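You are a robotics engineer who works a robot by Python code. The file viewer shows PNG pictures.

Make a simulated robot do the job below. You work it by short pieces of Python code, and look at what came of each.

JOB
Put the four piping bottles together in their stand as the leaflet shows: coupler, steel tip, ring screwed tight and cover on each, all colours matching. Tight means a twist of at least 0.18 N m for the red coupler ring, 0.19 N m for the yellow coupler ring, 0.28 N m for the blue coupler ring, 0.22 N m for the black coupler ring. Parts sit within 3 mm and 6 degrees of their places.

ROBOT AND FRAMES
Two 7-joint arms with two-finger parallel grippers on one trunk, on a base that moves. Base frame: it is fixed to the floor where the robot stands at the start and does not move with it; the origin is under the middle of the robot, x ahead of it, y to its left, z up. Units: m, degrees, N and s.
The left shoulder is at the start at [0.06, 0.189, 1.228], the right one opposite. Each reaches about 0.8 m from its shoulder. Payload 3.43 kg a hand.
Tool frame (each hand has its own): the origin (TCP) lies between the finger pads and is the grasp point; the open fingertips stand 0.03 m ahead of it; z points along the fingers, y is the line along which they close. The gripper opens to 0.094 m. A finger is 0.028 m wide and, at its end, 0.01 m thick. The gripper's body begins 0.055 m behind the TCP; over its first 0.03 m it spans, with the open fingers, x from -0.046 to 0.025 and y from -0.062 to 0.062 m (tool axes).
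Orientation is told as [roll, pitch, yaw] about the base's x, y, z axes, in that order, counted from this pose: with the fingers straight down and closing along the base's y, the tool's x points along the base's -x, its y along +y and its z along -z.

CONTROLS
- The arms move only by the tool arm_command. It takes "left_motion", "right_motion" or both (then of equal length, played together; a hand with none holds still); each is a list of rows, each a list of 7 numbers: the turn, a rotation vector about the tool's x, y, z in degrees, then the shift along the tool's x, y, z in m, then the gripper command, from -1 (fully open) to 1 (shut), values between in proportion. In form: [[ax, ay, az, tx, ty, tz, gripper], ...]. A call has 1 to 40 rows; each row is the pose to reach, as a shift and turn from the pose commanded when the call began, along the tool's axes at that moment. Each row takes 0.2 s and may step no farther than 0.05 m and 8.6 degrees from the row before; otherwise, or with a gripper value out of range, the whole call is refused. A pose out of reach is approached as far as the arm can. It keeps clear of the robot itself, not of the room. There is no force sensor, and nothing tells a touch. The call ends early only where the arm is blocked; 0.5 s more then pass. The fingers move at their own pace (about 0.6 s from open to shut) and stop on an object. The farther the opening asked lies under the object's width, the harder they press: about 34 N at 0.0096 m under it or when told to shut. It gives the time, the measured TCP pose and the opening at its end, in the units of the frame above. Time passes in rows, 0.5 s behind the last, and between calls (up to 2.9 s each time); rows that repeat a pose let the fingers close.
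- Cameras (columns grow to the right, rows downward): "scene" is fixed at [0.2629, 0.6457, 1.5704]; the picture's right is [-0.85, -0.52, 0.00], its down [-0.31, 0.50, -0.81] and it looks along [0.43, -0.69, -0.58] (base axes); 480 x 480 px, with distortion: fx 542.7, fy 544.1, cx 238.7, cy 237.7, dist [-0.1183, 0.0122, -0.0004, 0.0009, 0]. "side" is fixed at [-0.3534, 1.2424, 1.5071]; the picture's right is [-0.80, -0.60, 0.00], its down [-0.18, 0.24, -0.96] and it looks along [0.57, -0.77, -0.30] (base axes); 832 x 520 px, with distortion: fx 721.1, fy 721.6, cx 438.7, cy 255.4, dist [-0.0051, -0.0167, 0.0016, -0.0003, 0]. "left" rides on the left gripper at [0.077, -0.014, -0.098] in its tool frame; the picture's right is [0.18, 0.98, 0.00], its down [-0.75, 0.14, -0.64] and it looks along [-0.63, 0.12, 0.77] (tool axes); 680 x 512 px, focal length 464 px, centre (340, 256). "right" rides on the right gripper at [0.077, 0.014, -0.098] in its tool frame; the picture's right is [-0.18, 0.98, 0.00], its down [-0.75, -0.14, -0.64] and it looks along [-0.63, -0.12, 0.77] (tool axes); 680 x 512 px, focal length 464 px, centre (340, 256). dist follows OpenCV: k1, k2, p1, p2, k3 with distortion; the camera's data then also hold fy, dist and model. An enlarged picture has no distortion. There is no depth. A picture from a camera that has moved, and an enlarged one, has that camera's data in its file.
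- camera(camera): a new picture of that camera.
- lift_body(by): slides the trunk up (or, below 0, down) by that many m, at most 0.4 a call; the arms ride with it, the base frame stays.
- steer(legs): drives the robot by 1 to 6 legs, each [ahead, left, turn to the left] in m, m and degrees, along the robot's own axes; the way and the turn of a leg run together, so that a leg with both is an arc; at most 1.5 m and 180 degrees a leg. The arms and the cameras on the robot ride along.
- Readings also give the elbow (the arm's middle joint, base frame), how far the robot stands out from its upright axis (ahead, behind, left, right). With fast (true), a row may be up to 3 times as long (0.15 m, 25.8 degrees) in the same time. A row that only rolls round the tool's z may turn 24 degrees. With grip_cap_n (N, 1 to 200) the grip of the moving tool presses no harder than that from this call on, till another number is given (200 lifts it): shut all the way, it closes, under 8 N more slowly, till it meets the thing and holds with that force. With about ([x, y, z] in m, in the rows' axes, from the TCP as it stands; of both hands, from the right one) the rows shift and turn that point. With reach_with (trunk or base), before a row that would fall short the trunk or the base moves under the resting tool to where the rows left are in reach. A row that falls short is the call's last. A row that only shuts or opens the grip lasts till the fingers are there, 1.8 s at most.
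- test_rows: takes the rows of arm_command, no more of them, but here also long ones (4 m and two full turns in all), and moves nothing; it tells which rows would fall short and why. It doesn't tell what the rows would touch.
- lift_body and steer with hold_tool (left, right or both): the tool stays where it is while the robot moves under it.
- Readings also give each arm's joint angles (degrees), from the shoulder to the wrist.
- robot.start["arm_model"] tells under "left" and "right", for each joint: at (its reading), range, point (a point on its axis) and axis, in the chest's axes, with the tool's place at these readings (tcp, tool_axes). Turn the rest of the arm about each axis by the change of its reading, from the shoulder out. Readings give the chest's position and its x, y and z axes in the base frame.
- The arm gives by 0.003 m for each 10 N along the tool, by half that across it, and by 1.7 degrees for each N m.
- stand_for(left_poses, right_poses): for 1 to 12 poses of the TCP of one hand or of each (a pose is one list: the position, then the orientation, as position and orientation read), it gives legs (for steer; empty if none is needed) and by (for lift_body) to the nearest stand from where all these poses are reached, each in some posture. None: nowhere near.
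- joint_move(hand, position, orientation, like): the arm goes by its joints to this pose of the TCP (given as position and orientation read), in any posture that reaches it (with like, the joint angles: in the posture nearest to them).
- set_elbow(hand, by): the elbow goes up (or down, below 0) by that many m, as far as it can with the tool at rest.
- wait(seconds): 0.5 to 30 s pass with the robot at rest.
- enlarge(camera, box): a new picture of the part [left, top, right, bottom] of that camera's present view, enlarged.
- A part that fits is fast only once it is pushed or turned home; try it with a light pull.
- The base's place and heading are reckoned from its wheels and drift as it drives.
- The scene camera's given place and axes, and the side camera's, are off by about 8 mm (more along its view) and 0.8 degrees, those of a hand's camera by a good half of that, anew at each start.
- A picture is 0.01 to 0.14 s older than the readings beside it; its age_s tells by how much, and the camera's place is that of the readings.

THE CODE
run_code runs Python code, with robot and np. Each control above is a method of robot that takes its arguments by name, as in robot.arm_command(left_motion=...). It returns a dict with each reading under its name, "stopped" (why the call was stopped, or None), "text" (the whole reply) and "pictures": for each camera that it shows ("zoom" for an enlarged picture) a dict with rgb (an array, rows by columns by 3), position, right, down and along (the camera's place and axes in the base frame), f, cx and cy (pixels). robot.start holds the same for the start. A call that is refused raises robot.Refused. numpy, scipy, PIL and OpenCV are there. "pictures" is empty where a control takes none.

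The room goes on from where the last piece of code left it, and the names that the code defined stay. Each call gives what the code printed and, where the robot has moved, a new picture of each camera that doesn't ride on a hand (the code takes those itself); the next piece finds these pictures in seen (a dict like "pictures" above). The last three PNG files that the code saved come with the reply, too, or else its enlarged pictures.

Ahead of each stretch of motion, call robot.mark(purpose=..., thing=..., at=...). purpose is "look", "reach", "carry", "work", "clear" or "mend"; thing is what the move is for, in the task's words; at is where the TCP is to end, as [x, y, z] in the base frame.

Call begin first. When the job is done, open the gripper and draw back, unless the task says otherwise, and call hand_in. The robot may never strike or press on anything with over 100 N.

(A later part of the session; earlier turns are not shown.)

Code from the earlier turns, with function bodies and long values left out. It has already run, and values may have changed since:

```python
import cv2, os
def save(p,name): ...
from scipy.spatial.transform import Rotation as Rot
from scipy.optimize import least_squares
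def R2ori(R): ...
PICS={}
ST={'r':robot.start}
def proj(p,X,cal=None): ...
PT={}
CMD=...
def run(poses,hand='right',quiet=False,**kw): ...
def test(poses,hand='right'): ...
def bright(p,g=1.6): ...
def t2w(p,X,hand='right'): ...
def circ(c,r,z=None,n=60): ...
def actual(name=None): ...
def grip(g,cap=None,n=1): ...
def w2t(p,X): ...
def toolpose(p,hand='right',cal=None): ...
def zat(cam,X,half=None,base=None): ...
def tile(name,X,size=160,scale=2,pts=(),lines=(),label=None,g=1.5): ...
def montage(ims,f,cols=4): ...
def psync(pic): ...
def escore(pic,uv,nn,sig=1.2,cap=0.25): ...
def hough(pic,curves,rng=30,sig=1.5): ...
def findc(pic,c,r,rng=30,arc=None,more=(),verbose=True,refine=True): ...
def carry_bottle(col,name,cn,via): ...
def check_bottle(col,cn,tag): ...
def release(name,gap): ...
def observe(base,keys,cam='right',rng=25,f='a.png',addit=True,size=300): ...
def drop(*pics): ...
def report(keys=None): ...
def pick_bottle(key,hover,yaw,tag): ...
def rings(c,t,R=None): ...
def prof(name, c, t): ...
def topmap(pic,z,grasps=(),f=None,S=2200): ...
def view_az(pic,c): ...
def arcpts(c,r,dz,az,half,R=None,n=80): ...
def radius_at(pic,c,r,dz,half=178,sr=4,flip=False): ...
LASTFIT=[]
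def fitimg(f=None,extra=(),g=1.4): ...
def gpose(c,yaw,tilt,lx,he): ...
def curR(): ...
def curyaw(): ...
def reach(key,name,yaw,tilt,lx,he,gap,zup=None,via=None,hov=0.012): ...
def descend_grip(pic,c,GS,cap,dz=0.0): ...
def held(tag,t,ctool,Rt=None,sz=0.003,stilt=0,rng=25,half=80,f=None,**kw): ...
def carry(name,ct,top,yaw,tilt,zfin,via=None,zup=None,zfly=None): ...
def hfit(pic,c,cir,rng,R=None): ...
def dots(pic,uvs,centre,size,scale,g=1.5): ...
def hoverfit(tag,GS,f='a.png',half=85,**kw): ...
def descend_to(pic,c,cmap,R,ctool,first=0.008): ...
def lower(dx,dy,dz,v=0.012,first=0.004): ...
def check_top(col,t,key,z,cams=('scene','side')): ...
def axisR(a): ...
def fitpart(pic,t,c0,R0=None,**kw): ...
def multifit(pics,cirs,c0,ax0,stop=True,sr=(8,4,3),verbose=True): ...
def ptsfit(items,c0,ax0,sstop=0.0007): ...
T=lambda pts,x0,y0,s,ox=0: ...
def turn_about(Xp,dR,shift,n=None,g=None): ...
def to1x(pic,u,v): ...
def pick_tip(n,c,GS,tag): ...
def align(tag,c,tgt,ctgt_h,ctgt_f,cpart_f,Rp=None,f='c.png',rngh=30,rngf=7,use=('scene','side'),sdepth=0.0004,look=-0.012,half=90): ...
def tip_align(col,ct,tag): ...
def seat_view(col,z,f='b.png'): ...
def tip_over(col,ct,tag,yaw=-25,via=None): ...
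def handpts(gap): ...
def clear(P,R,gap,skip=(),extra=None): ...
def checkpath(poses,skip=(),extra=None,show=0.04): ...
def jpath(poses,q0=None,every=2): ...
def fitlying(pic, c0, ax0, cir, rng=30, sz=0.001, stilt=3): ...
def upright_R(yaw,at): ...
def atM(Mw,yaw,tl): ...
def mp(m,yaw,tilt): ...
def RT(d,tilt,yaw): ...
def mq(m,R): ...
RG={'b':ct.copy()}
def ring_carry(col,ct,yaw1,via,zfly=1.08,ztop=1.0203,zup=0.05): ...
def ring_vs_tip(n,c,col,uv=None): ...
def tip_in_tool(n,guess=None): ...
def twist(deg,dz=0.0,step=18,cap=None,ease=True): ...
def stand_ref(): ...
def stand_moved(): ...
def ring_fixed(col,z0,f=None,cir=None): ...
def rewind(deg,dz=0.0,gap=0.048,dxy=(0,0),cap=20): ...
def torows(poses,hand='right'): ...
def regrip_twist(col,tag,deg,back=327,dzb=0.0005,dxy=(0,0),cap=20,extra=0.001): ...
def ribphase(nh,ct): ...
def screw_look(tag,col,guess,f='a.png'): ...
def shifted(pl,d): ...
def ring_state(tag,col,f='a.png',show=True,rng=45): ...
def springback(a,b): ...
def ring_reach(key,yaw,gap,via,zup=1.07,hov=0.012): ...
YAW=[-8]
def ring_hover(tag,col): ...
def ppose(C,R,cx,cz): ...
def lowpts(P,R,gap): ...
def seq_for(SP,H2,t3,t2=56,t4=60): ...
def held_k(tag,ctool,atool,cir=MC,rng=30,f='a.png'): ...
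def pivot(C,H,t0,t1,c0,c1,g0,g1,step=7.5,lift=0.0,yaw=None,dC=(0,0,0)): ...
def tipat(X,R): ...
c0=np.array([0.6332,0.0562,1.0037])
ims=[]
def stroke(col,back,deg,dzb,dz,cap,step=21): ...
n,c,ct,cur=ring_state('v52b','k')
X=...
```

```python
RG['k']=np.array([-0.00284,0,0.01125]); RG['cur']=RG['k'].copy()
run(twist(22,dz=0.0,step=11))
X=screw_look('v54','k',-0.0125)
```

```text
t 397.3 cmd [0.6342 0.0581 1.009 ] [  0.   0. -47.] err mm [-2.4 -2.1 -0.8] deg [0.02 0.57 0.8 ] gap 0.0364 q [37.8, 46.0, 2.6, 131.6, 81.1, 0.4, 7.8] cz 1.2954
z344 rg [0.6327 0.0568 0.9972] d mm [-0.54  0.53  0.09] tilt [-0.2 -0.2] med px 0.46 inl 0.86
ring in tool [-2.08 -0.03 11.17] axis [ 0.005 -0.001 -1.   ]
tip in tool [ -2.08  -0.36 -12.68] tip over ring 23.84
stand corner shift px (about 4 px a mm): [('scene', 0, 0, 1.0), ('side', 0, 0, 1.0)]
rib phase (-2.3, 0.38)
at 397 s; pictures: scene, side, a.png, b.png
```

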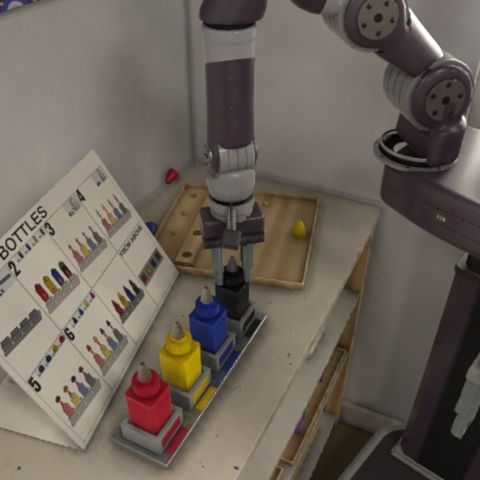

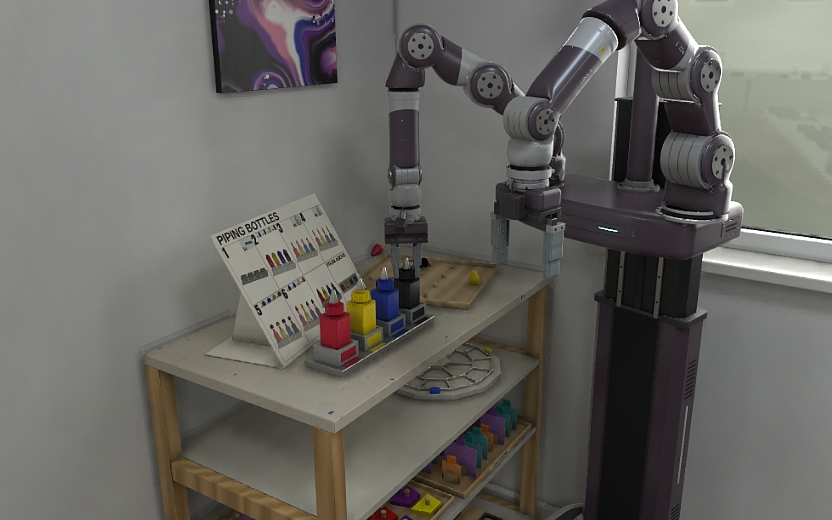

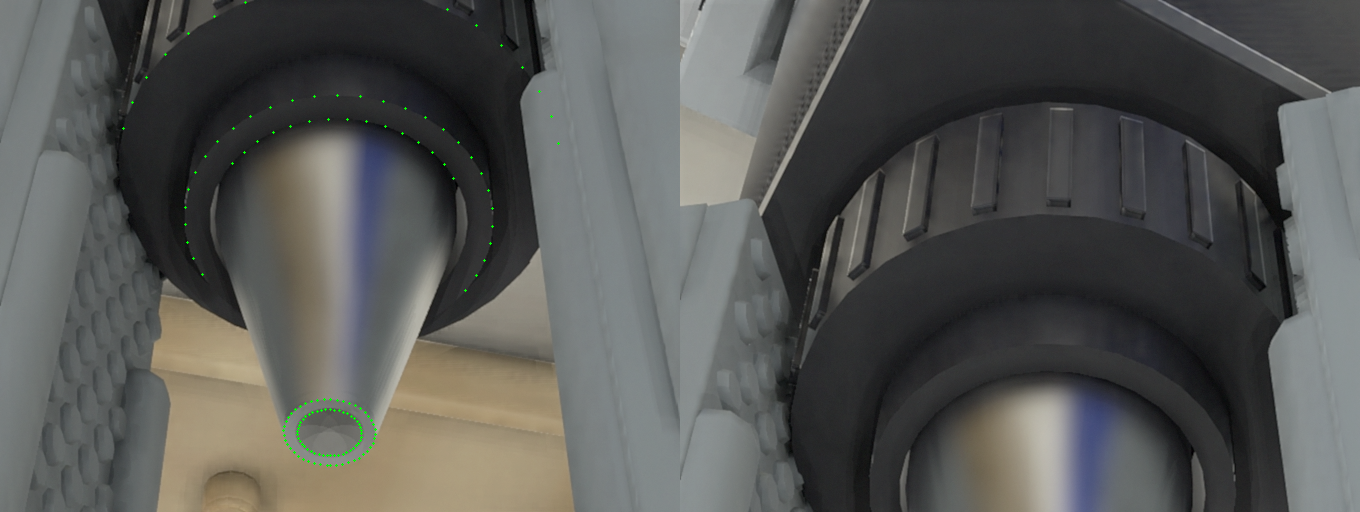

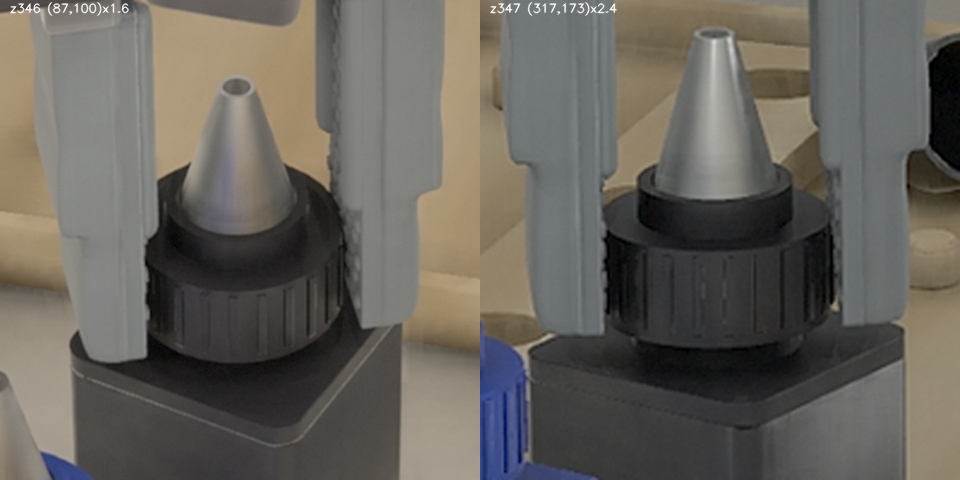

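```python
actual('w0'); release('black coupler ring',0.046); actual('w1'); springback('w0','w1'); YAW[0]=-47
k='cv_y'; ims=[]
n1=zat('scene',PT[k]-[0,0,.018],30); c1=fitpart(n1,'cv',PT[k],rng=10,sz=0.0001,sr0=3); ims.append(tile(n1,c1-[0,0,.018],300,1.6,lines=LASTFIT[1]))
n2=zat('side',PT[k]-[0,0,.018],52); c2=fitpart(n2,'cv',c1,rng=10,sz=0.0001,sr0=3); ims.append(tile(n2,c2-[0,0,.018],200,2.4,lines=LASTFIT[1]))
montage(ims,'a.png')
def cover_reach(key,yaw,gap,via,zup=1.07,hov=0.010):
    return ring_reach(key,yaw,gap,via,zup,hov)
PT[k]=np.r_[(c1[:2]+c2[:2])/2,0.9019]
pl,GS,Pg=cover_reach('cv_y',20.5,0.040,[(0.645,-0.08,1.06)],zup=1.07)
checkpath(pl,extra=None); jpath(pl,every=3); test(pl)
```

```text
t 398.0 cmd [0.6342 0.0581 1.009 ] [  0.   0. -47.] err mm [-2.1 -1.8 -0.6] deg [0.21 0.06 0.3 ] gap 0.0462 q [37.9, 42.9, 8.3, 128.7, 81.5, 0.3, 7.9] cz 1.2954
hand moved: turn deg [ 0.19 -0.26 -0.53] shift mm [ 1.04 -0.59  0.09] n 107 med px 0.48 => N m 0.31
z348 cv [ 0.6623 -0.258   0.9019] d mm [ 0.21 -0.97  0.  ] tilt [0. 0.] med px 0.98 inl 0.55
z349 cv [ 0.6627 -0.2576  0.9019] d mm [0.39 0.37 0.  ] tilt [ 0. -0.] med px 0.74 inl 0.56
clear mm {'b': (29, 0), 'k': (2, 0)} rows 14
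0 [ 37.  41.   8. 128.  -1.   2.  90.] step 82 
3 [ 45.  31.   6. 137.  -0.   6.  69.] step 12 
6 [ 69.  29.  13. 141.   1.  -3.  24.] step 25 
9 [ 93.  38.  15. 135.   1.  -8. -18.] step 14 
12 [106.  51.  16. 124.   0. -10. -46.] step 5 
13 [106.  52.  16. 123.   0. -11. -46.] step 2 
every row is in reach
at 398 s; pictures: scene, side, a.png
```

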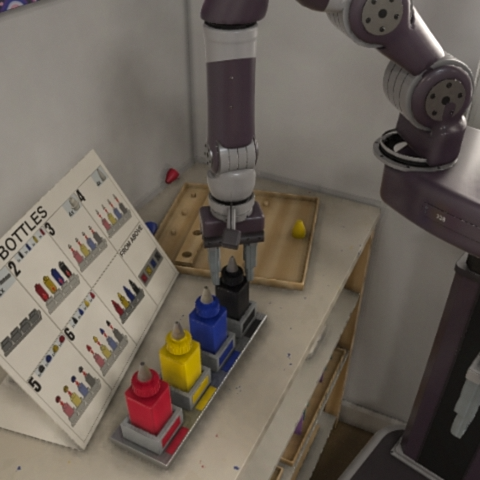

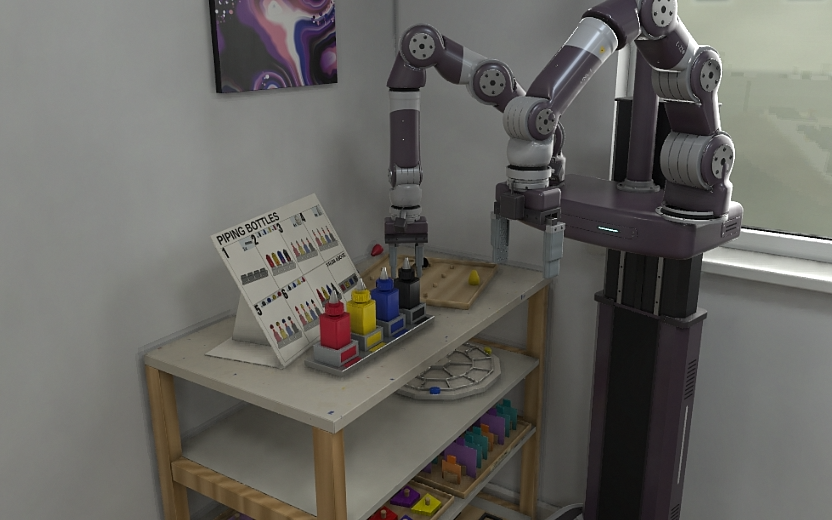

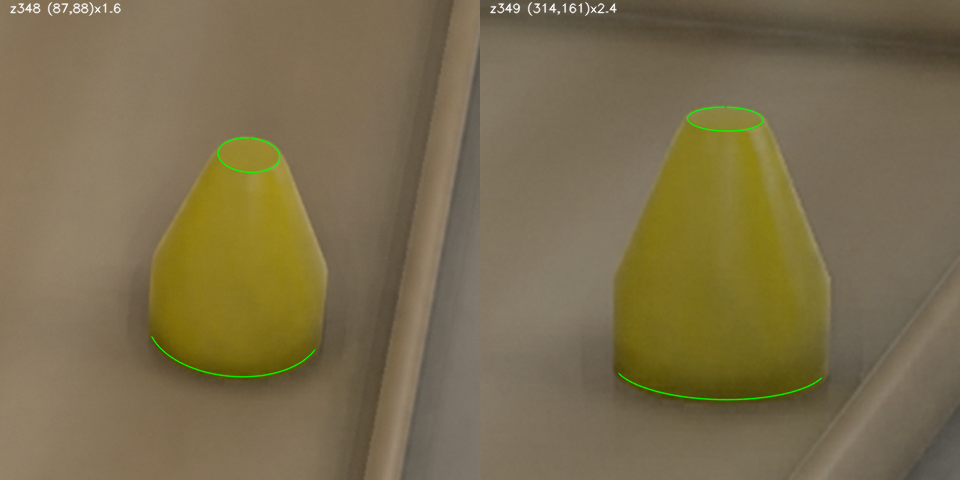

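```python
robot.mark(purpose='reach',thing='yellow cover',at=[float(v) for v in Pg])
run(pl); YAW[0]=20.5
n,c=hoverfit('v55',GS,half=90)
save(bright(PICS['v55'],1.4),'b.png')
ims=ring_fixed('k',0.9965)+ring_fixed('y',0.9965); montage(ims,'c.png')
```

```text
t 403.7 cmd [ 0.6625 -0.2578  0.9419] [ 0.   0.  20.5] err mm [ 1.7 -1.5  0.3] deg [-0.14  0.37  0.1 ] gap 0.0398 q [106.3, 27.1, 53.2, 99.5, -38.4, 0.5, -8.0] cz 1.2845
z350 cv [ 0.6603 -0.2584  0.9044] d mm [-2.2  -0.55  2.52] tilt [-0.  0.] med px 0.62 inl 0.65
scene ring z 0.9961 tip z 1.0202  tip over ring 24.16
side ring z 0.9966 tip z 1.0207  tip over ring 24.15
tri ring [0.6331 0.0561 0.9969] tip [0.6331 0.0561 1.021 ]
scene ring z 0.9960 tip z 1.0210  tip over ring 25.02
side ring z 0.9964 tip z 1.0210  tip over ring 24.59
tri ring [0.6165 0.225  0.9966] tip [0.6169 0.2245 1.0209]
at 404 s; pictures: scene, side, a.png, b.png, c.png
```

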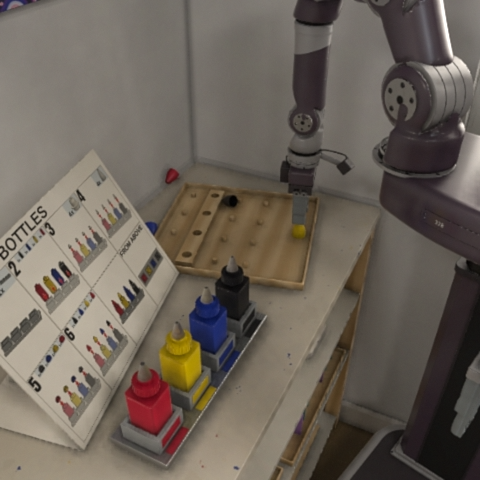

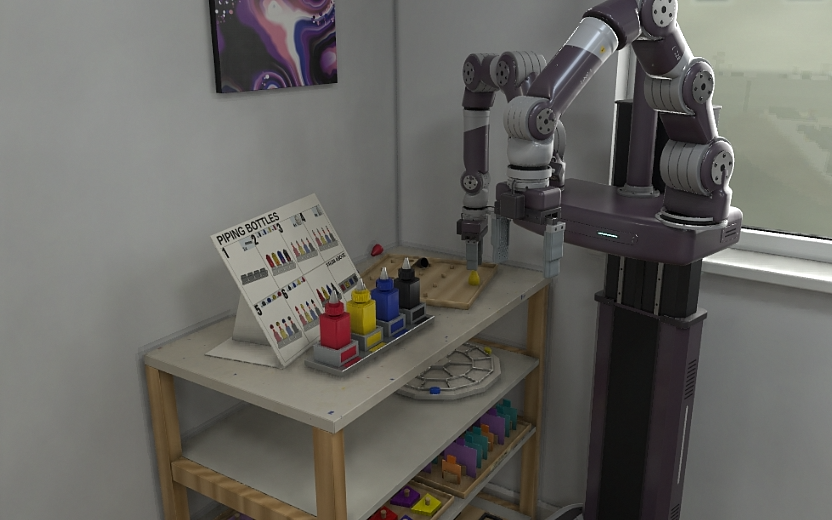

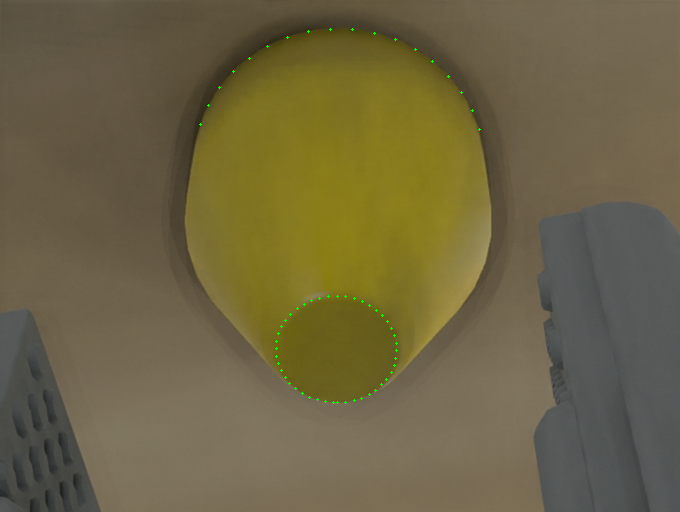

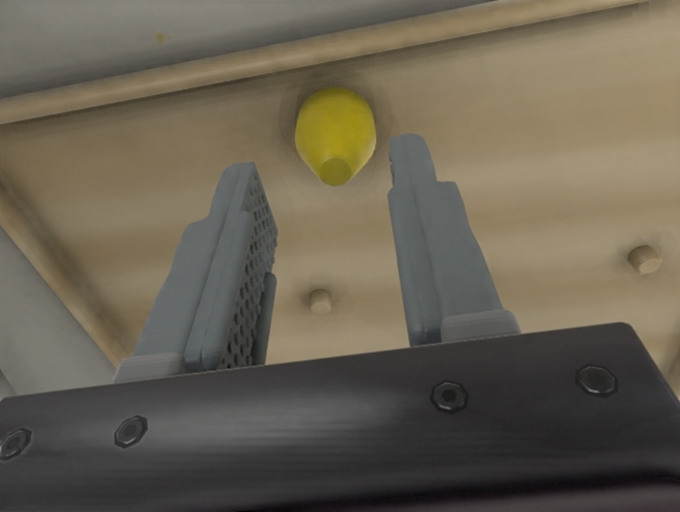

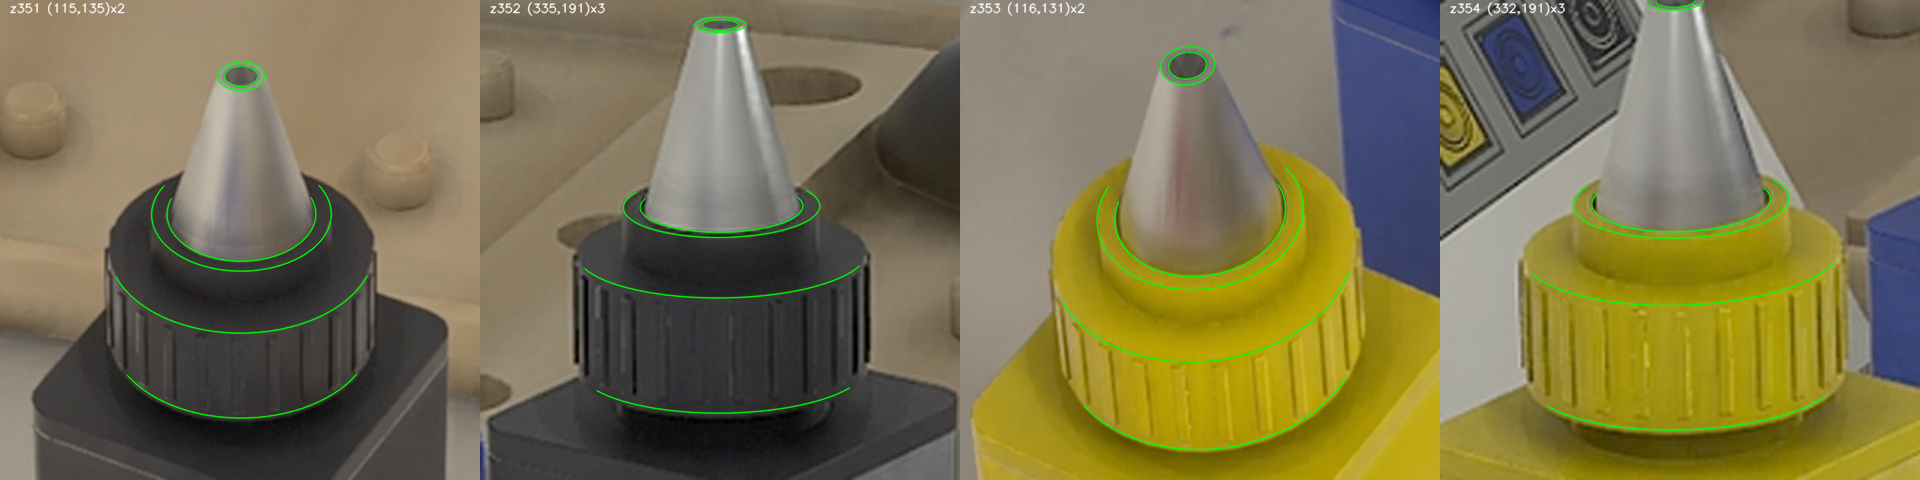

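```python
CV=dict(r1=5.25,r2=15.0,h1=24.0,H=36.3)
def hull(pic,c,R,D=None,n=72):
    D=D or CV; X=np.concatenate([arcpts(np.array(c),r/1000,-z/1000,0,180,R,n) for r,z in ((D['r1'],0),(D['r2'],D['h1']),(D['r2'],D['H']))])
    uv=proj(pic,X); h=cv2.convexHull(uv.astype(np.float32),returnPoints=False)[:,0]; return uv[h]
def polydist(poly,pts):
    a=poly; b=np.roll(poly,-1,0); e=b-a; L=np.linalg.norm(e,axis=1); ok=L>1e-6; a,e,L=a[ok],e[ok],L[ok]; nn=np.c_[e[:,1],-e[:,0]]/L[:,None]
    if ((a-a.mean(0))*nn).sum()<0: nn=-nn
    return (((pts[:,None]-a[None])*nn[None]).sum(2)).max(1)
def outline(pic,poly,sr,step=5,mask=None):
    im=cv2.GaussianBlur(cv2.cvtColor(bright(PICS[pic],1.6),cv2.COLOR_RGB2LAB).astype(np.float32),(0,0),0.8)*np.float32([0.6,1.6,1.6])
    q=np.r_[poly,poly[:1]]; s=np.r_[0,np.cumsum(np.linalg.norm(np.diff(q,axis=0),axis=1))]; t=np.arange(0,s[-1],step); p=np.c_[np.interp(t,s,q[:,0]),np.interp(t,s,q[:,1])]
    tg=np.roll(p,-1,0)-np.roll(p,1,0); nn=np.c_[tg[:,1],-tg[:,0]]/np.linalg.norm(tg,axis=1)[:,None]; o=np.arange(-sr-1,sr+1.01,0.5)
    S=(p[:,None]+o[None,:,None]*nn[:,None]).astype(np.float32); V=cv2.remap(im,S[...,0],S[...,1],cv2.INTER_LINEAR); G=np.linalg.norm(V[:,4:]-V[:,:-4],axis=2); oo=o[2:-2]
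    i=np.clip(G.argmax(1),1,len(oo)-2); r=np.arange(len(p)); a,b,c_=G[r,i-1],G[r,i],G[r,i+1]; den=a-2*b+c_; off=oo[i]+0.5*np.where(den<-1e-6,0.5*(a-c_)/np.minimum(den,-1e-6),0).clip(-1,1)
    pts=p+off[:,None]*nn; H,W=im.shape[:2]; ok=(b>0.3*np.median(b))&(p[:,0]>3)&(p[:,0]<W-3)&(p[:,1]>3)&(p[:,1]<H-3)
    if mask is not None: ok&=np.array([bool(mask(u,v)) for u,v in p])
    return pts[ok]
def hullfit(pics,c0,ax0,masks={},sc=(0.01,0.01,0.01),stilt=10,dims=False,srs=(12,6,3,2.5),sstop=0.001,extra=None,f=None,verbose=True):
    R0=axisR(ax0); hands=[p for p in pics if PICS[p]['cam']=='right']; mixed=len(hands) and len(hands)<len(pics); keys=['r1','r2','h1','H']
    def un(x):
        R=Rot.from_rotvec(R0@np.array([x[3],x[4],0])).as_matrix()@R0; D=dict(CV)
        for k,v in zip(keys,x[8:12]): D[k]+=v
        return x[:3],R,D
    x=np.r_[c0,0,0,0,0,0,0,0,0,0.]
    def cen(p,x): return x[:3]-(x[5:8] if mixed and p in hands else 0)
    for sr in srs:
        c,R,D=un(x); data={p:outline(p,hull(p,cen(p,x),R,D),sr,mask=masks.get(p)) for p in pics}
        def fn(x):
            c,R,D=un(x); a=np.concatenate([polydist(hull(p,cen(p,x),R,D),data[p]) for p in pics]); k=max(0.8,sr/5)
            return np.r_[np.sign(a)*np.sqrt(np.log1p((a/k)**2))*0.8,(x[:3]-c0)/np.array(sc)*2,x[3:5]/np.radians(max(stilt,1e-3))*2,x[5:8]/sstop*2,x[8:]/(1.0 if dims else 1e-4),extra(c,R) if extra else []]
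        x=least_squares(fn,x,x_scale=[1e-3]*3+[.02]*2+[1e-3]*3+[1]*4,diff_step=None,max_nfev=25).x
    c,R,D=un(x); res={p:round(float(np.median(abs(polydist(hull(p,cen(p,x),R,D),data[p])))),2) for p in pics}
    if verbose: print('top',c.round(4),'axis',R[:,2].round(3),'mouth',(c-R[:,2]*D['H']/1000).round(4),'stop',(x[5:8]*1000).round(1),res,{k:round(v,2) for k,v in D.items()} if dims else '')
    ims=[]
    for p in pics:
        h=hull(p,cen(p,x),R,D); im=bright(PICS[p],1.6).copy(); m=(h.min(0)+h.max(0))/2; sz=int(min(min(im.shape[:2]),np.ptp(h,axis=0).max()+50)); x0=int(np.clip(m[0]-sz/2,0,im.shape[1]-sz)); y0=int(np.clip(m[1]-sz/2,0,im.shape[0]-sz)); s=460/sz
        im=cv2.resize(im[y0:y0+sz,x0:x0+sz],(460,460),interpolation=cv2.INTER_CUBIC); tr=lambda q:np.round(((q-[x0,y0]+.5)*s-.5)*16).astype(np.int32)
        cv2.polylines(im,[tr(h)],True,(0,255,0),1,cv2.LINE_AA,4)
        for r_,z_ in ((D['r1'],0),(D['r2'],D['H'])):
            for q in tr(proj(p,arcpts(cen(p,x),r_/1000,-z_/1000,0,180,R,30))): cv2.circle(im,(int(q[0]),int(q[1])),12,(0,255,255),-1,cv2.LINE_AA,4)
        cv2.putText(im,'%s (%d,%d)x%.3f'%(p,x0,y0,s),(3,12),cv2.FONT_HERSHEY_SIMPLEX,0.4,(255,255,255),1,cv2.LINE_AA); ims.append(im)
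    if f: montage(ims,f)
    HF[:]=[ims,D,x[5:8]]
    return c,R
HF=[]
cc,Rr=hullfit(['z348','z349',n],PT['cv_y'],[0,0,1],stilt=0,dims=True,srs=(8,4,3,2.5),sstop=0.002,f='a.png')
```

```text
top [ 0.6619 -0.2572  0.902 ] axis [-0.  0.  1.] mouth [ 0.6619 -0.2572  0.8658] stop [0.4 1.  0.6] {'z348': 0.31, 'z349': 0.75, 'z350': 0.31} {'r1': np.float64(5.83), 'r2': np.float64(15.15), 'h1': np.float64(23.17), 'H': np.float64(36.15)}
at 404 s; pictures: a.png
```

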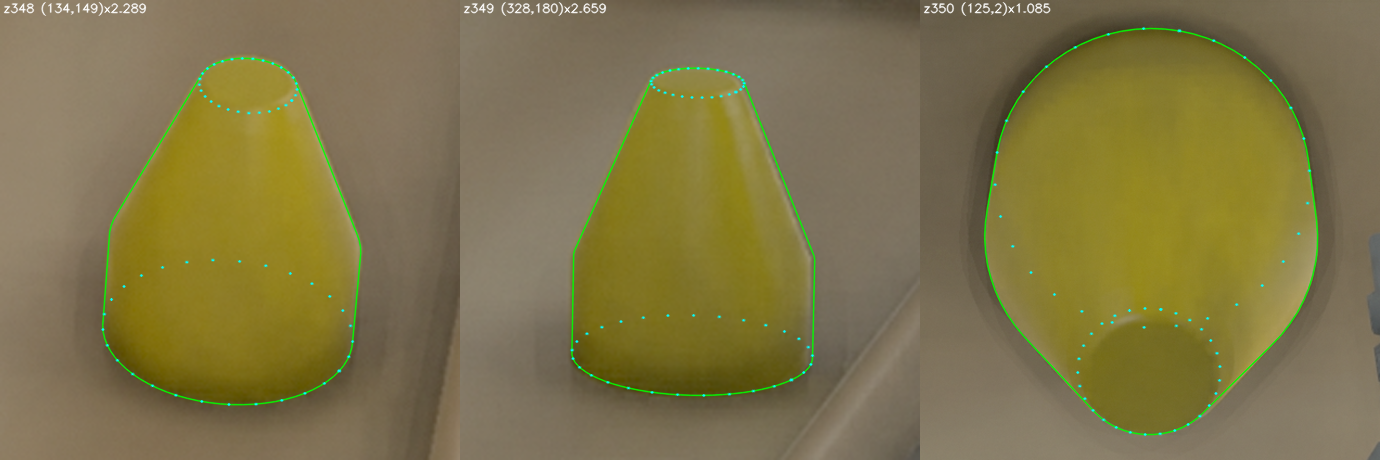

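```python
CV.update(r1=5.35,r2=15.05,h1=23.4,H=36.4)
c,Rr=hullfit([n],np.array([0.6615,-0.2582,0.9016]),[0,0,1],stilt=0,sc=(0.01,0.01,0.0007),srs=(8,4,3,2.5))
descend_grip(n,c,GS,30)
grip(1.0,30)
actual('v56'); c0=t2w('v56',[0,0,-0.001]); n=zat('right',c0-[0,0,0.02],95,'v56')
FM=lambda pic:(lambda u,v:140<u<545)
c,Rr=hullfit([n],c0,[0,0,1],stilt=0.5,sc=(0.01,0.01,0.001),srs=(14,6,3,2.5)); ct=w2t(n,c); print('in tool',ct*1000, toolpose(n)[1].T@Rr[:,2]); save(HF[0][0],'a.png'); save(bright(PICS[n],1.4),'b.png')
```

```text
top [ 0.6609 -0.2583  0.903 ] axis [0. 0. 1.] mouth [ 0.6609 -0.2583  0.8666] stop [ 0.  0. -0.] {'z350': 0.42} 
move mm [ -1.66   1.33 -40.42]
t 405.0 cmd [ 0.6625 -0.2578  0.9009] [ 0.   0.  20.5] err mm [-1.9 -0.1  0.3] deg [-0.14  0.37  0.1 ] gap 0.0398 q [106.2, 28.6, 65.6, 85.6, -38.5, 0.4, -7.8] cz 1.2845
t 406.0 cmd [ 0.6625 -0.2578  0.9009] [ 0.   0.  20.5] err mm [-1.8 -0.4 -0.1] deg [0.09 0.04 0.1 ] gap 0.0292 q [106.5, 28.9, 65.3, 85.9, -38.6, -0.1, -8.0] cz 1.2845
top [ 0.6624 -0.2579  0.9022] axis [-0.012  0.023  1.   ] mouth [ 0.6628 -0.2587  0.8658] stop [ 0. -0. -0.] {'z355': 0.47} 
in tool [-0.748   0.7729 -1.2175] [ 0.0039  0.0264 -0.9996]
at 406 s; pictures: scene, side, a.png, b.png
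```

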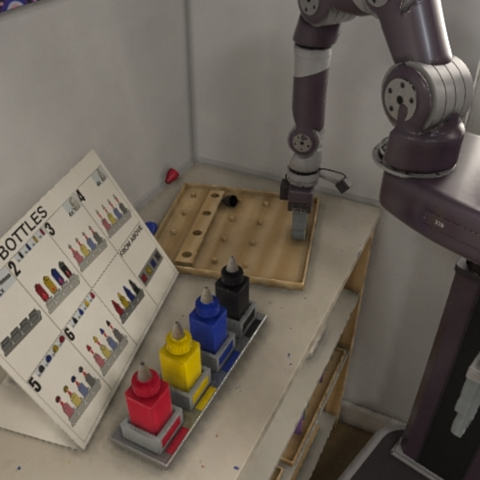

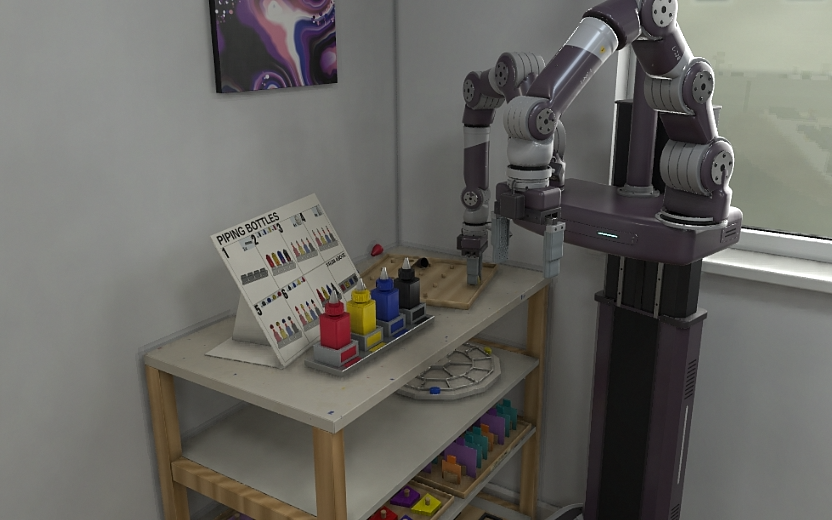

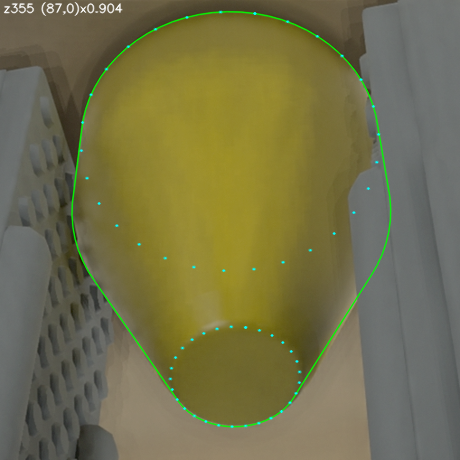

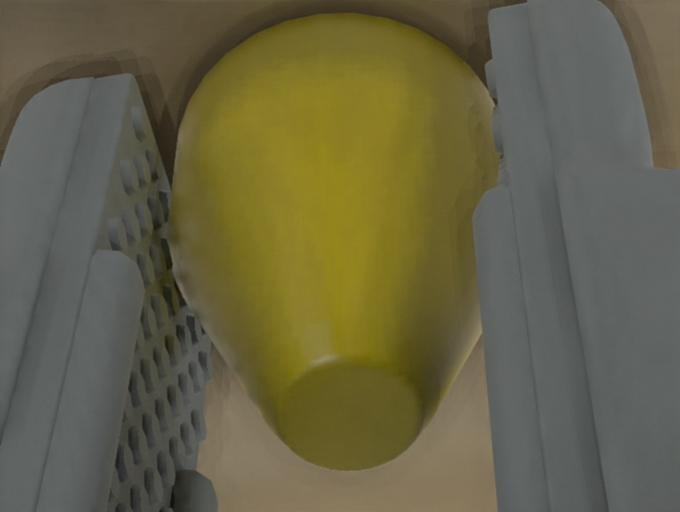

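```python
at=toolpose(n)[1].T@Rr[:,2]; mt=ct-at*0.0364; print('mouth in tool',mt*1000); CVT=(ct.copy(),at.copy())
PT['g_y']=np.array([0.6165,0.2250,0.9966]); PT['g_k']=np.array([0.6331,0.0561,0.9969]); PT['g_b']=np.array([0.6249,0.1405,0.9967]); PT['g_r']=np.array([0.6077,0.3096,0.9968])
PT['t_y']=np.r_[PT['g_y'][:2],1.0211]
pl,Pt=ring_carry('y',mt,-25,[(0.64,-0.07,1.075),(0.625,0.12,1.088)],zfly=1.086,ztop=1.003,zup=0.07)
checkpath(pl,extra=[[0,0,0.036]],skip='y'); txt=robot.test_rows(right_motion=torows(pl))['text']; print(txt); jpath(pl,every=4)
for p_,r_,g_ in pl[-8:]: print(p_.round(4),R2ori(r_).round(0))
```

```text
mouth in tool [-0.8902 -0.1892 35.1695]
clear mm {'table': (13, 0), 'r': (39, 23), 'b': (20, 15), 'k': (15, 12), 'trayparts': (0, 0)} rows 24
every row is in reach
0 [106.  29.  63.  88. -38.   0.  -8.] step 2 
4 [ 94.  18.  44. 118. -28.   0.   2.] step 6 
8 [ 65.  14.  27. 134.  -1.   6.  16.] step 10 
12 [ 37.  18.  21. 124.  -0.  17.  54.] step 9 
16 [ 21.  32.  14. 104.  -0.  31.  81.] step 6 
20 [19. 39. 13. 96. -0. 31. 87.] step 2 
23 [19. 42. 14. 95. -0. 29. 87.] step 0 
[0.6188 0.1914 1.0866] [  0.   0. -22.]
[0.6165 0.217  1.0862] [  0.   0. -24.]
[0.6158 0.2255 1.082 ] [  0.   0. -25.]
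[0.6158 0.2255 1.0732] [  0.   0. -25.]
[0.6158 0.2255 1.061 ] [  0.   0. -25.]
[0.6158 0.2255 1.0487] [  0.   0. -25.]
[0.6158 0.2255 1.0408] [  0.   0. -25.]
[0.6158 0.2255 1.0382] [  0.   0. -25.]
at 406 s; pictures: scene, side
```

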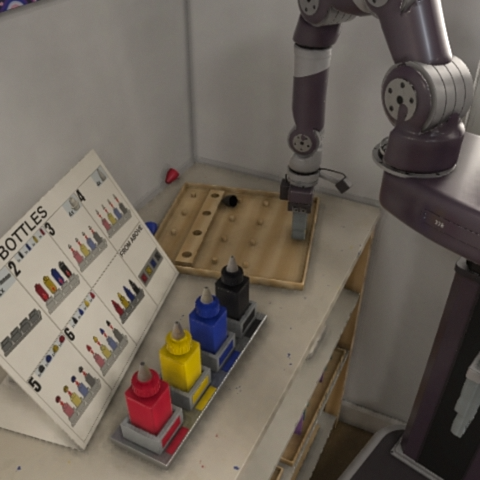

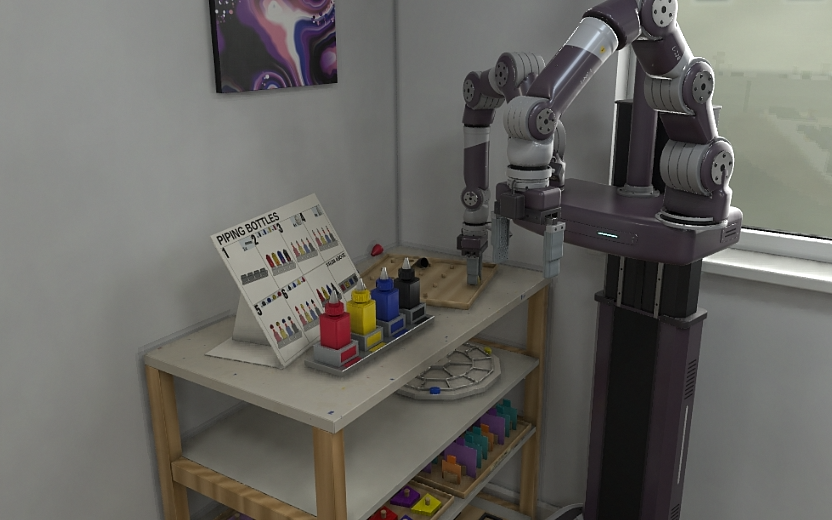

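```python
robot.mark(purpose='carry',thing='yellow cover',at=[float(Pt[0]),float(Pt[1]),float(Pt[2]-0.012)])
run(pl); YAW[0]=-25
def cover_hover(tag,col,f='a.png',hand_arcs=((12.45,0,60),(18.48,-6,70))):
    actual(tag); g=PT['g_'+col]; ct,at=CVT; Pa,Ra=toolpose(tag); top=t2w(tag,ct); aw=Ra@at; m=top-aw*0.0364
    nh=zat('right',g+[0,0,0.008],100,tag); cg=fitpart(nh,'rg',g,rng=40,sz=0.0002,sr0=4,cir=list(hand_arcs)); cur=list(LASTFIT[1])
    im=fitimg(extra=[arcpts(top,0.00535,0,0,180,axisR(aw)),arcpts(top,0.01505,-0.0364,0,180,axisR(aw))])
    print('mouth - collar mm (hand)',((m-cg)*1000).round(2),'cover axis',aw.round(3))
    tw=g+(top-cg); n1=zat('scene',g+[0,0,.01]); n2=zat('side',g+[0,0,.01]); L=[arcpts(tw,0.00535,0,0,180,axisR(aw)),arcpts(tw,0.01505,-0.0364,0,180,axisR(aw))]+rings(g,'rg')[::2]
    save(im,f); montage([tile(n1,g+[0,0,.012],300,2,lines=L),tile(n2,g+[0,0,.012],200,3,lines=L)],'b.png'); montage([tile(n1,g+[0,0,.012],300,2),tile(n2,g+[0,0,.012],200,3)],'c.png')
    return m-cg
d=cover_hover('v57','y')
```

```text
t 411.6 cmd [0.6158 0.2255 1.0382] [  0.   0. -25.] err mm [-3.1  1.8  1.1] deg [-0.19  0.31  0.3 ] gap 0.0292 q [18.3, 43.6, 8.7, 99.6, 0.5, 28.3, 86.5] cz 1.2821
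z356 rg [0.6157 0.2268 0.9966] d mm [-0.84  1.77  0.  ] tilt [ 0. -0.] med px 0.93 inl 0.54
mouth - collar mm (hand) [-2.01 -0.55  7.29] cover axis [0.013 0.028 1.   ]
at 412 s; pictures: scene, side, a.png, b.png, c.png
```

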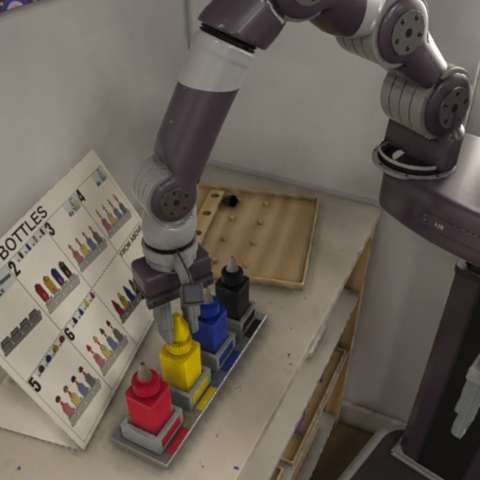

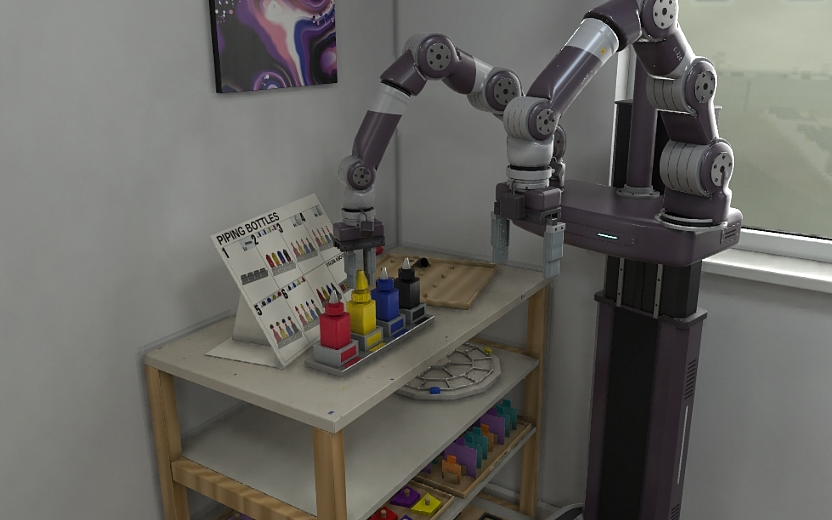

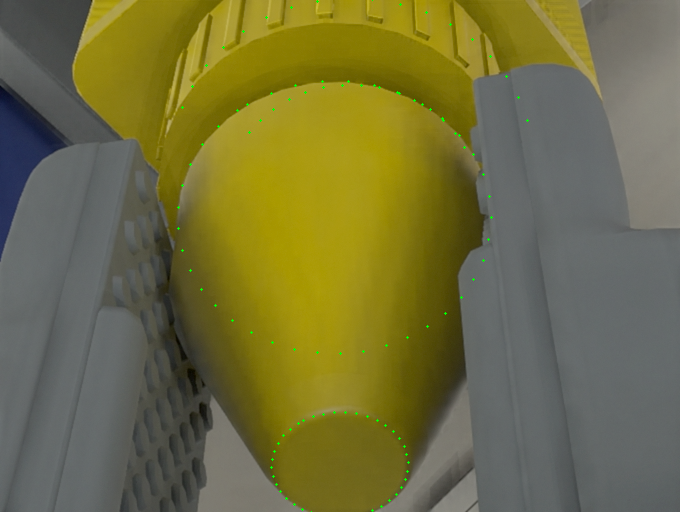

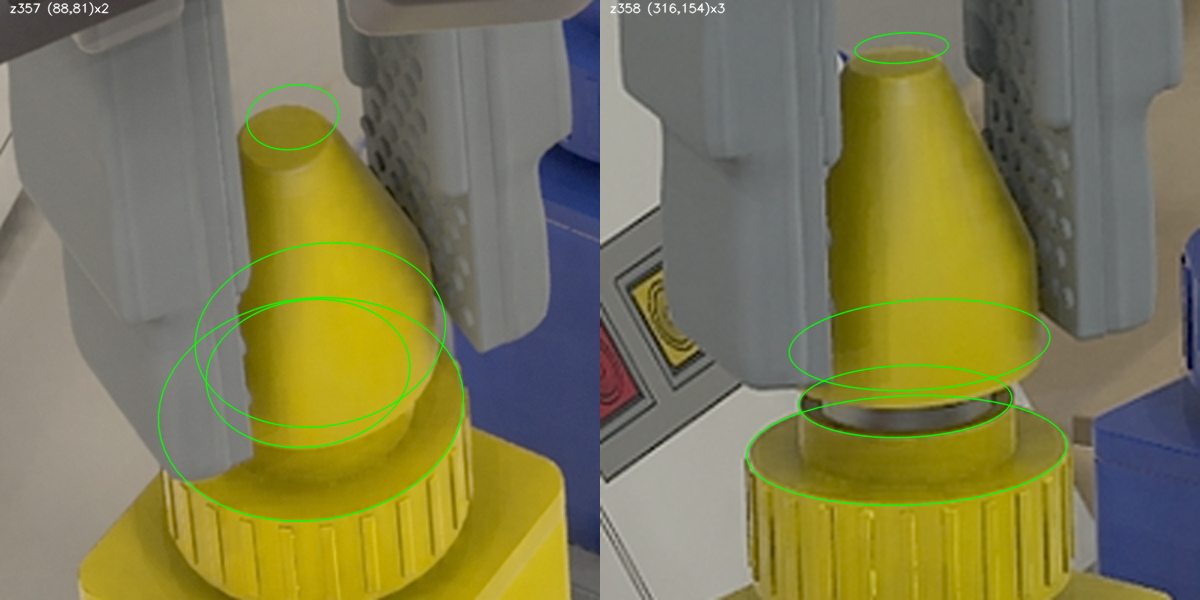

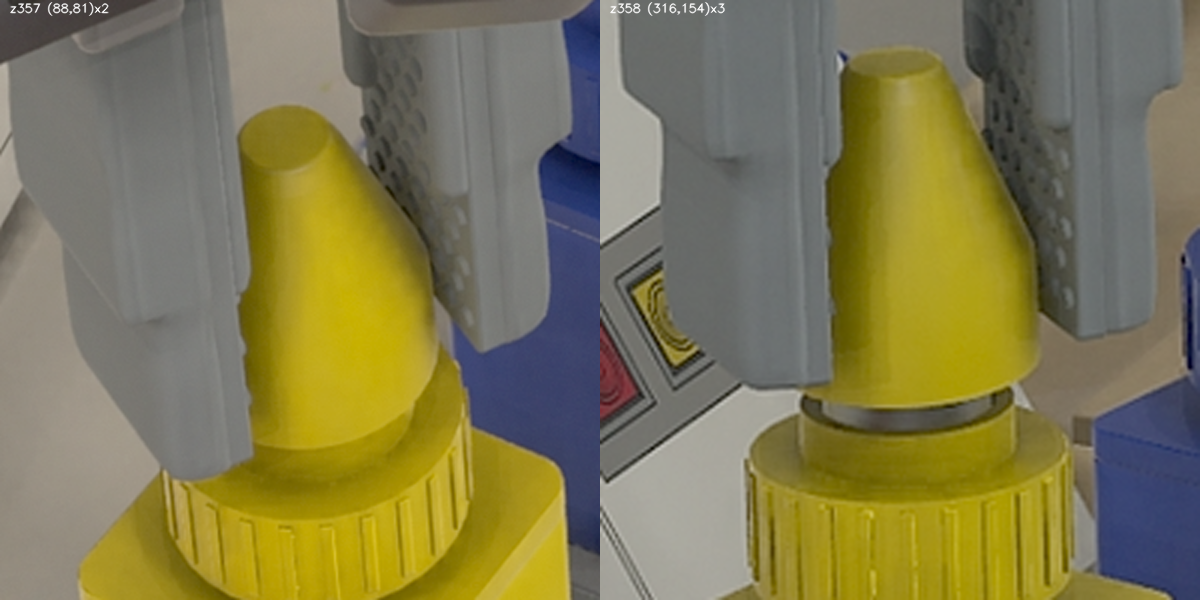

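```python
def cover_align(tag,col,arcs_h=[(18.48,-6,62)],f='a.png',use=('scene','side'),pa=[(5.35,0,178),(15.05,-36.4,50)],ta=[(18.48,-6,75),(18.48,-21.3,60)],rngh=45):
    g=PT['g_'+col]; ct,at=CVT; Pa,Ra=toolpose(tag); top=t2w(tag,ct); aw=Ra@at
    Xp,Xt=align(tag,top,g,arcs_h,ta,pa,axisR(aw),f=f,rngh=rngh,rngf=7,use=use,look=-0.006,half=100)
    m=Xp-aw*0.0364; print('mouth - collar top mm',((m-Xt)*1000).round(2)); return m-Xt
d=cover_align('v57','y')
```

```text
hand only: part-target mm [-2.8   3.3  43.67]
joint:     part-target mm [-2.68  3.02 43.06] target [0.6165 0.225  0.9968] stop [-0.31  0.72 -0.48 -0.09] res [ 0.9  0.5  1.3  0.  -1.1 -0.5 -0.2  0.6 -0.2  0.1]
mouth - collar top mm [-3.16  1.99  6.68]
at 412 s; pictures: a.png
```

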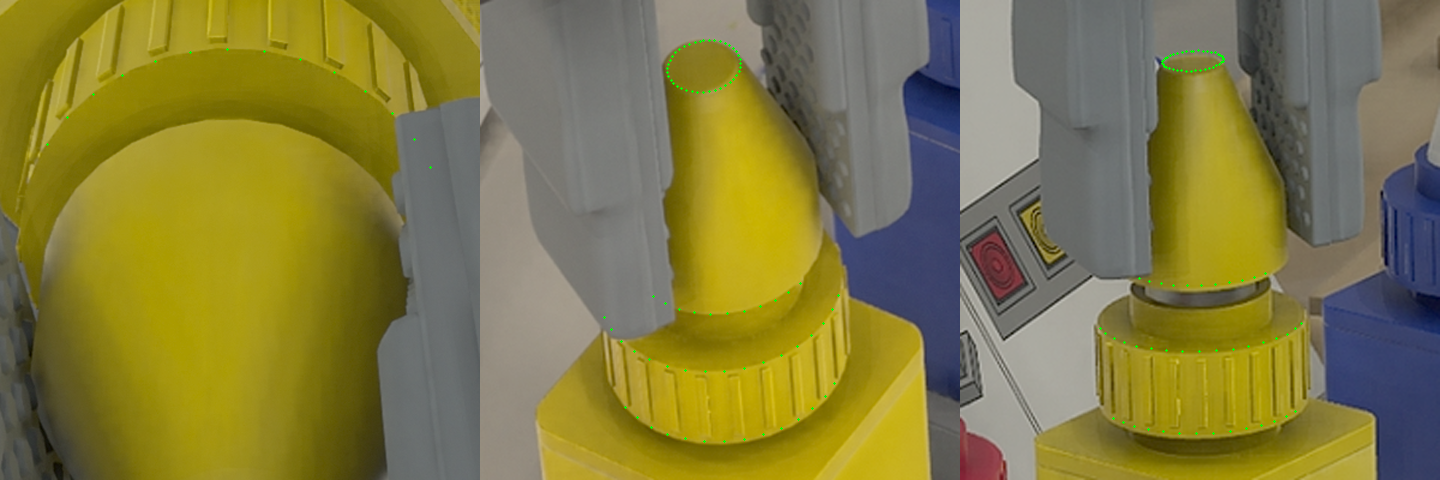

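```python
def straighten_lower(d,dz,n=5):
    ct,at=CVT; P,R,g=CMD['right']; m=P+R@(ct-at*0.0364); dR=axisR(R@at).T; rv=Rot.from_matrix(dR).as_rotvec(); out=[]
    for s,sz in zip(np.minimum(1,np.arange(1,n+1)/2.5),np.sin(np.linspace(0,np.pi/2,n+1)[1:])**3):
        D=Rot.from_rotvec(rv*s).as_matrix(); out.append((m+np.r_[-d[:2]*s,-dz*sz]+D@(P-m),D@R,g))
    return run(out)
straighten_lower(d,0.0047)
d=cover_align('v58','y')
```

```text
t 412.6 cmd [0.6187 0.2227 1.0335] [  1.5   0.2 -25. ] err mm [-3.2  0.  -1. ] deg [-0.08  0.34  0.4 ] gap 0.0292 q [19.2, 43.1, 9.7, 101.0, 1.5, 24.7, 84.6] cz 1.2821
Traceback (most recent call last):
  File "code179", line 8, in <module>
    d=cover_align('v58','y')
  File "code178", line 3, in cover_align
    g=PT['g_'+col]; ct,at=CVT; Pa,Ra=toolpose(tag); top=t2w(tag,ct); aw=Ra@at
                                     ~~~~~~~~^^^^^
  File "code31", line 17, in toolpose
    if isinstance(p,str): p=PICS[p]
                            ~~~~^^^
KeyError: 'v58'
at 413 s; pictures: scene, side
```

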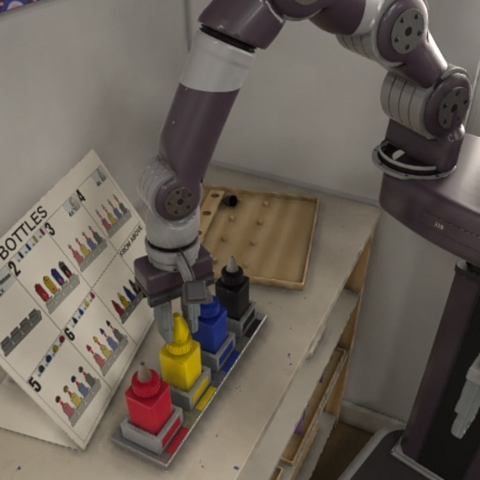

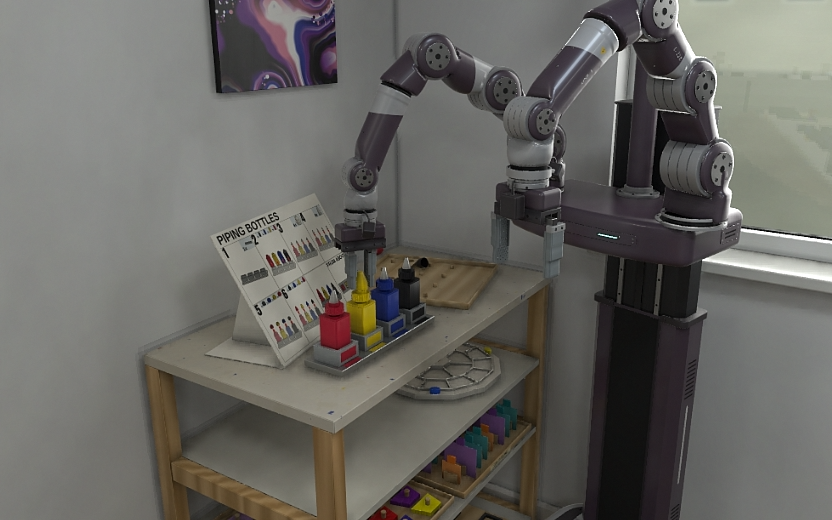

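```python
_ca=cover_align
def cover_align(tag,col,**kw):
    actual(tag); return _ca(tag,col,**kw)
d=cover_align('v58','y',rngh=30)
```

```text
hand only: part-target mm [ 1.27 -1.9  37.01]
joint:     part-target mm [ 0.8  -1.44 38.17] target [0.6166 0.2251 0.9968] stop [ 0.49 -0.54  1.34 -0.07] res [-0.8 -0.2  0.5 -0.2 -0.8  0.2 -2.   0.5  2.7  0.3]
mouth - collar top mm [ 0.59 -1.43  1.78]
at 413 s; pictures: a.png
```

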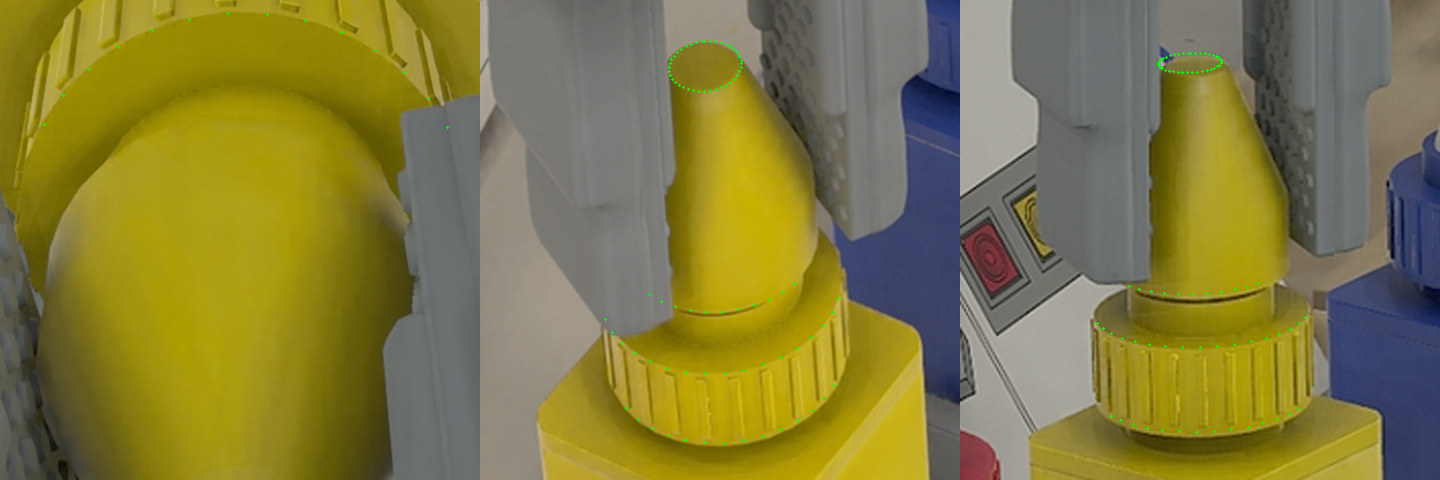

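```python
P,R,g=CMD['right']; P1=P+[-0.0010,0.0016,0.0002]
run([(P1,R,g),(P1,R,g),(P1-[0,0,0.0012],R,g),(P1-[0,0,0.0028],R,g),(P1-[0,0,0.0042],R,g)])
d=cover_align('v59','y',rngh=30)
def cover_view(col,f='b.png'):
    g=PT['g_'+col]; n1=zat('scene',g+[0,0,.01]); n2=zat('side',g+[0,0,.01]); montage([tile(n1,g+[0,0,.01],300,2),tile(n2,g+[0,0,.01],200,3)],f); return n1,n2
cover_view('y')
```

```text
t 413.9 cmd [0.6177 0.2243 1.0295] [  1.5   0.2 -25. ] err mm [-2.7  0.2  0.7] deg [-0.08  0.34  0.3 ] gap 0.0292 q [18.9, 43.6, 9.9, 100.6, 1.5, 24.4, 84.9] cz 1.2821
hand only: part-target mm [ 0.12  0.37 33.67]
joint:     part-target mm [-0.34  0.47 34.3 ] target [0.6165 0.2249 0.9967] stop [-0.26  0.25  0.61 -0.13] res [ 1.3  0.1  1.7 -0.8 -2.2  0.6 -0.3  0.9  0.7 -0.5]
mouth - collar top mm [-0.53  0.45 -2.1 ]
at 414 s; pictures: scene, side, a.png, b.png
```

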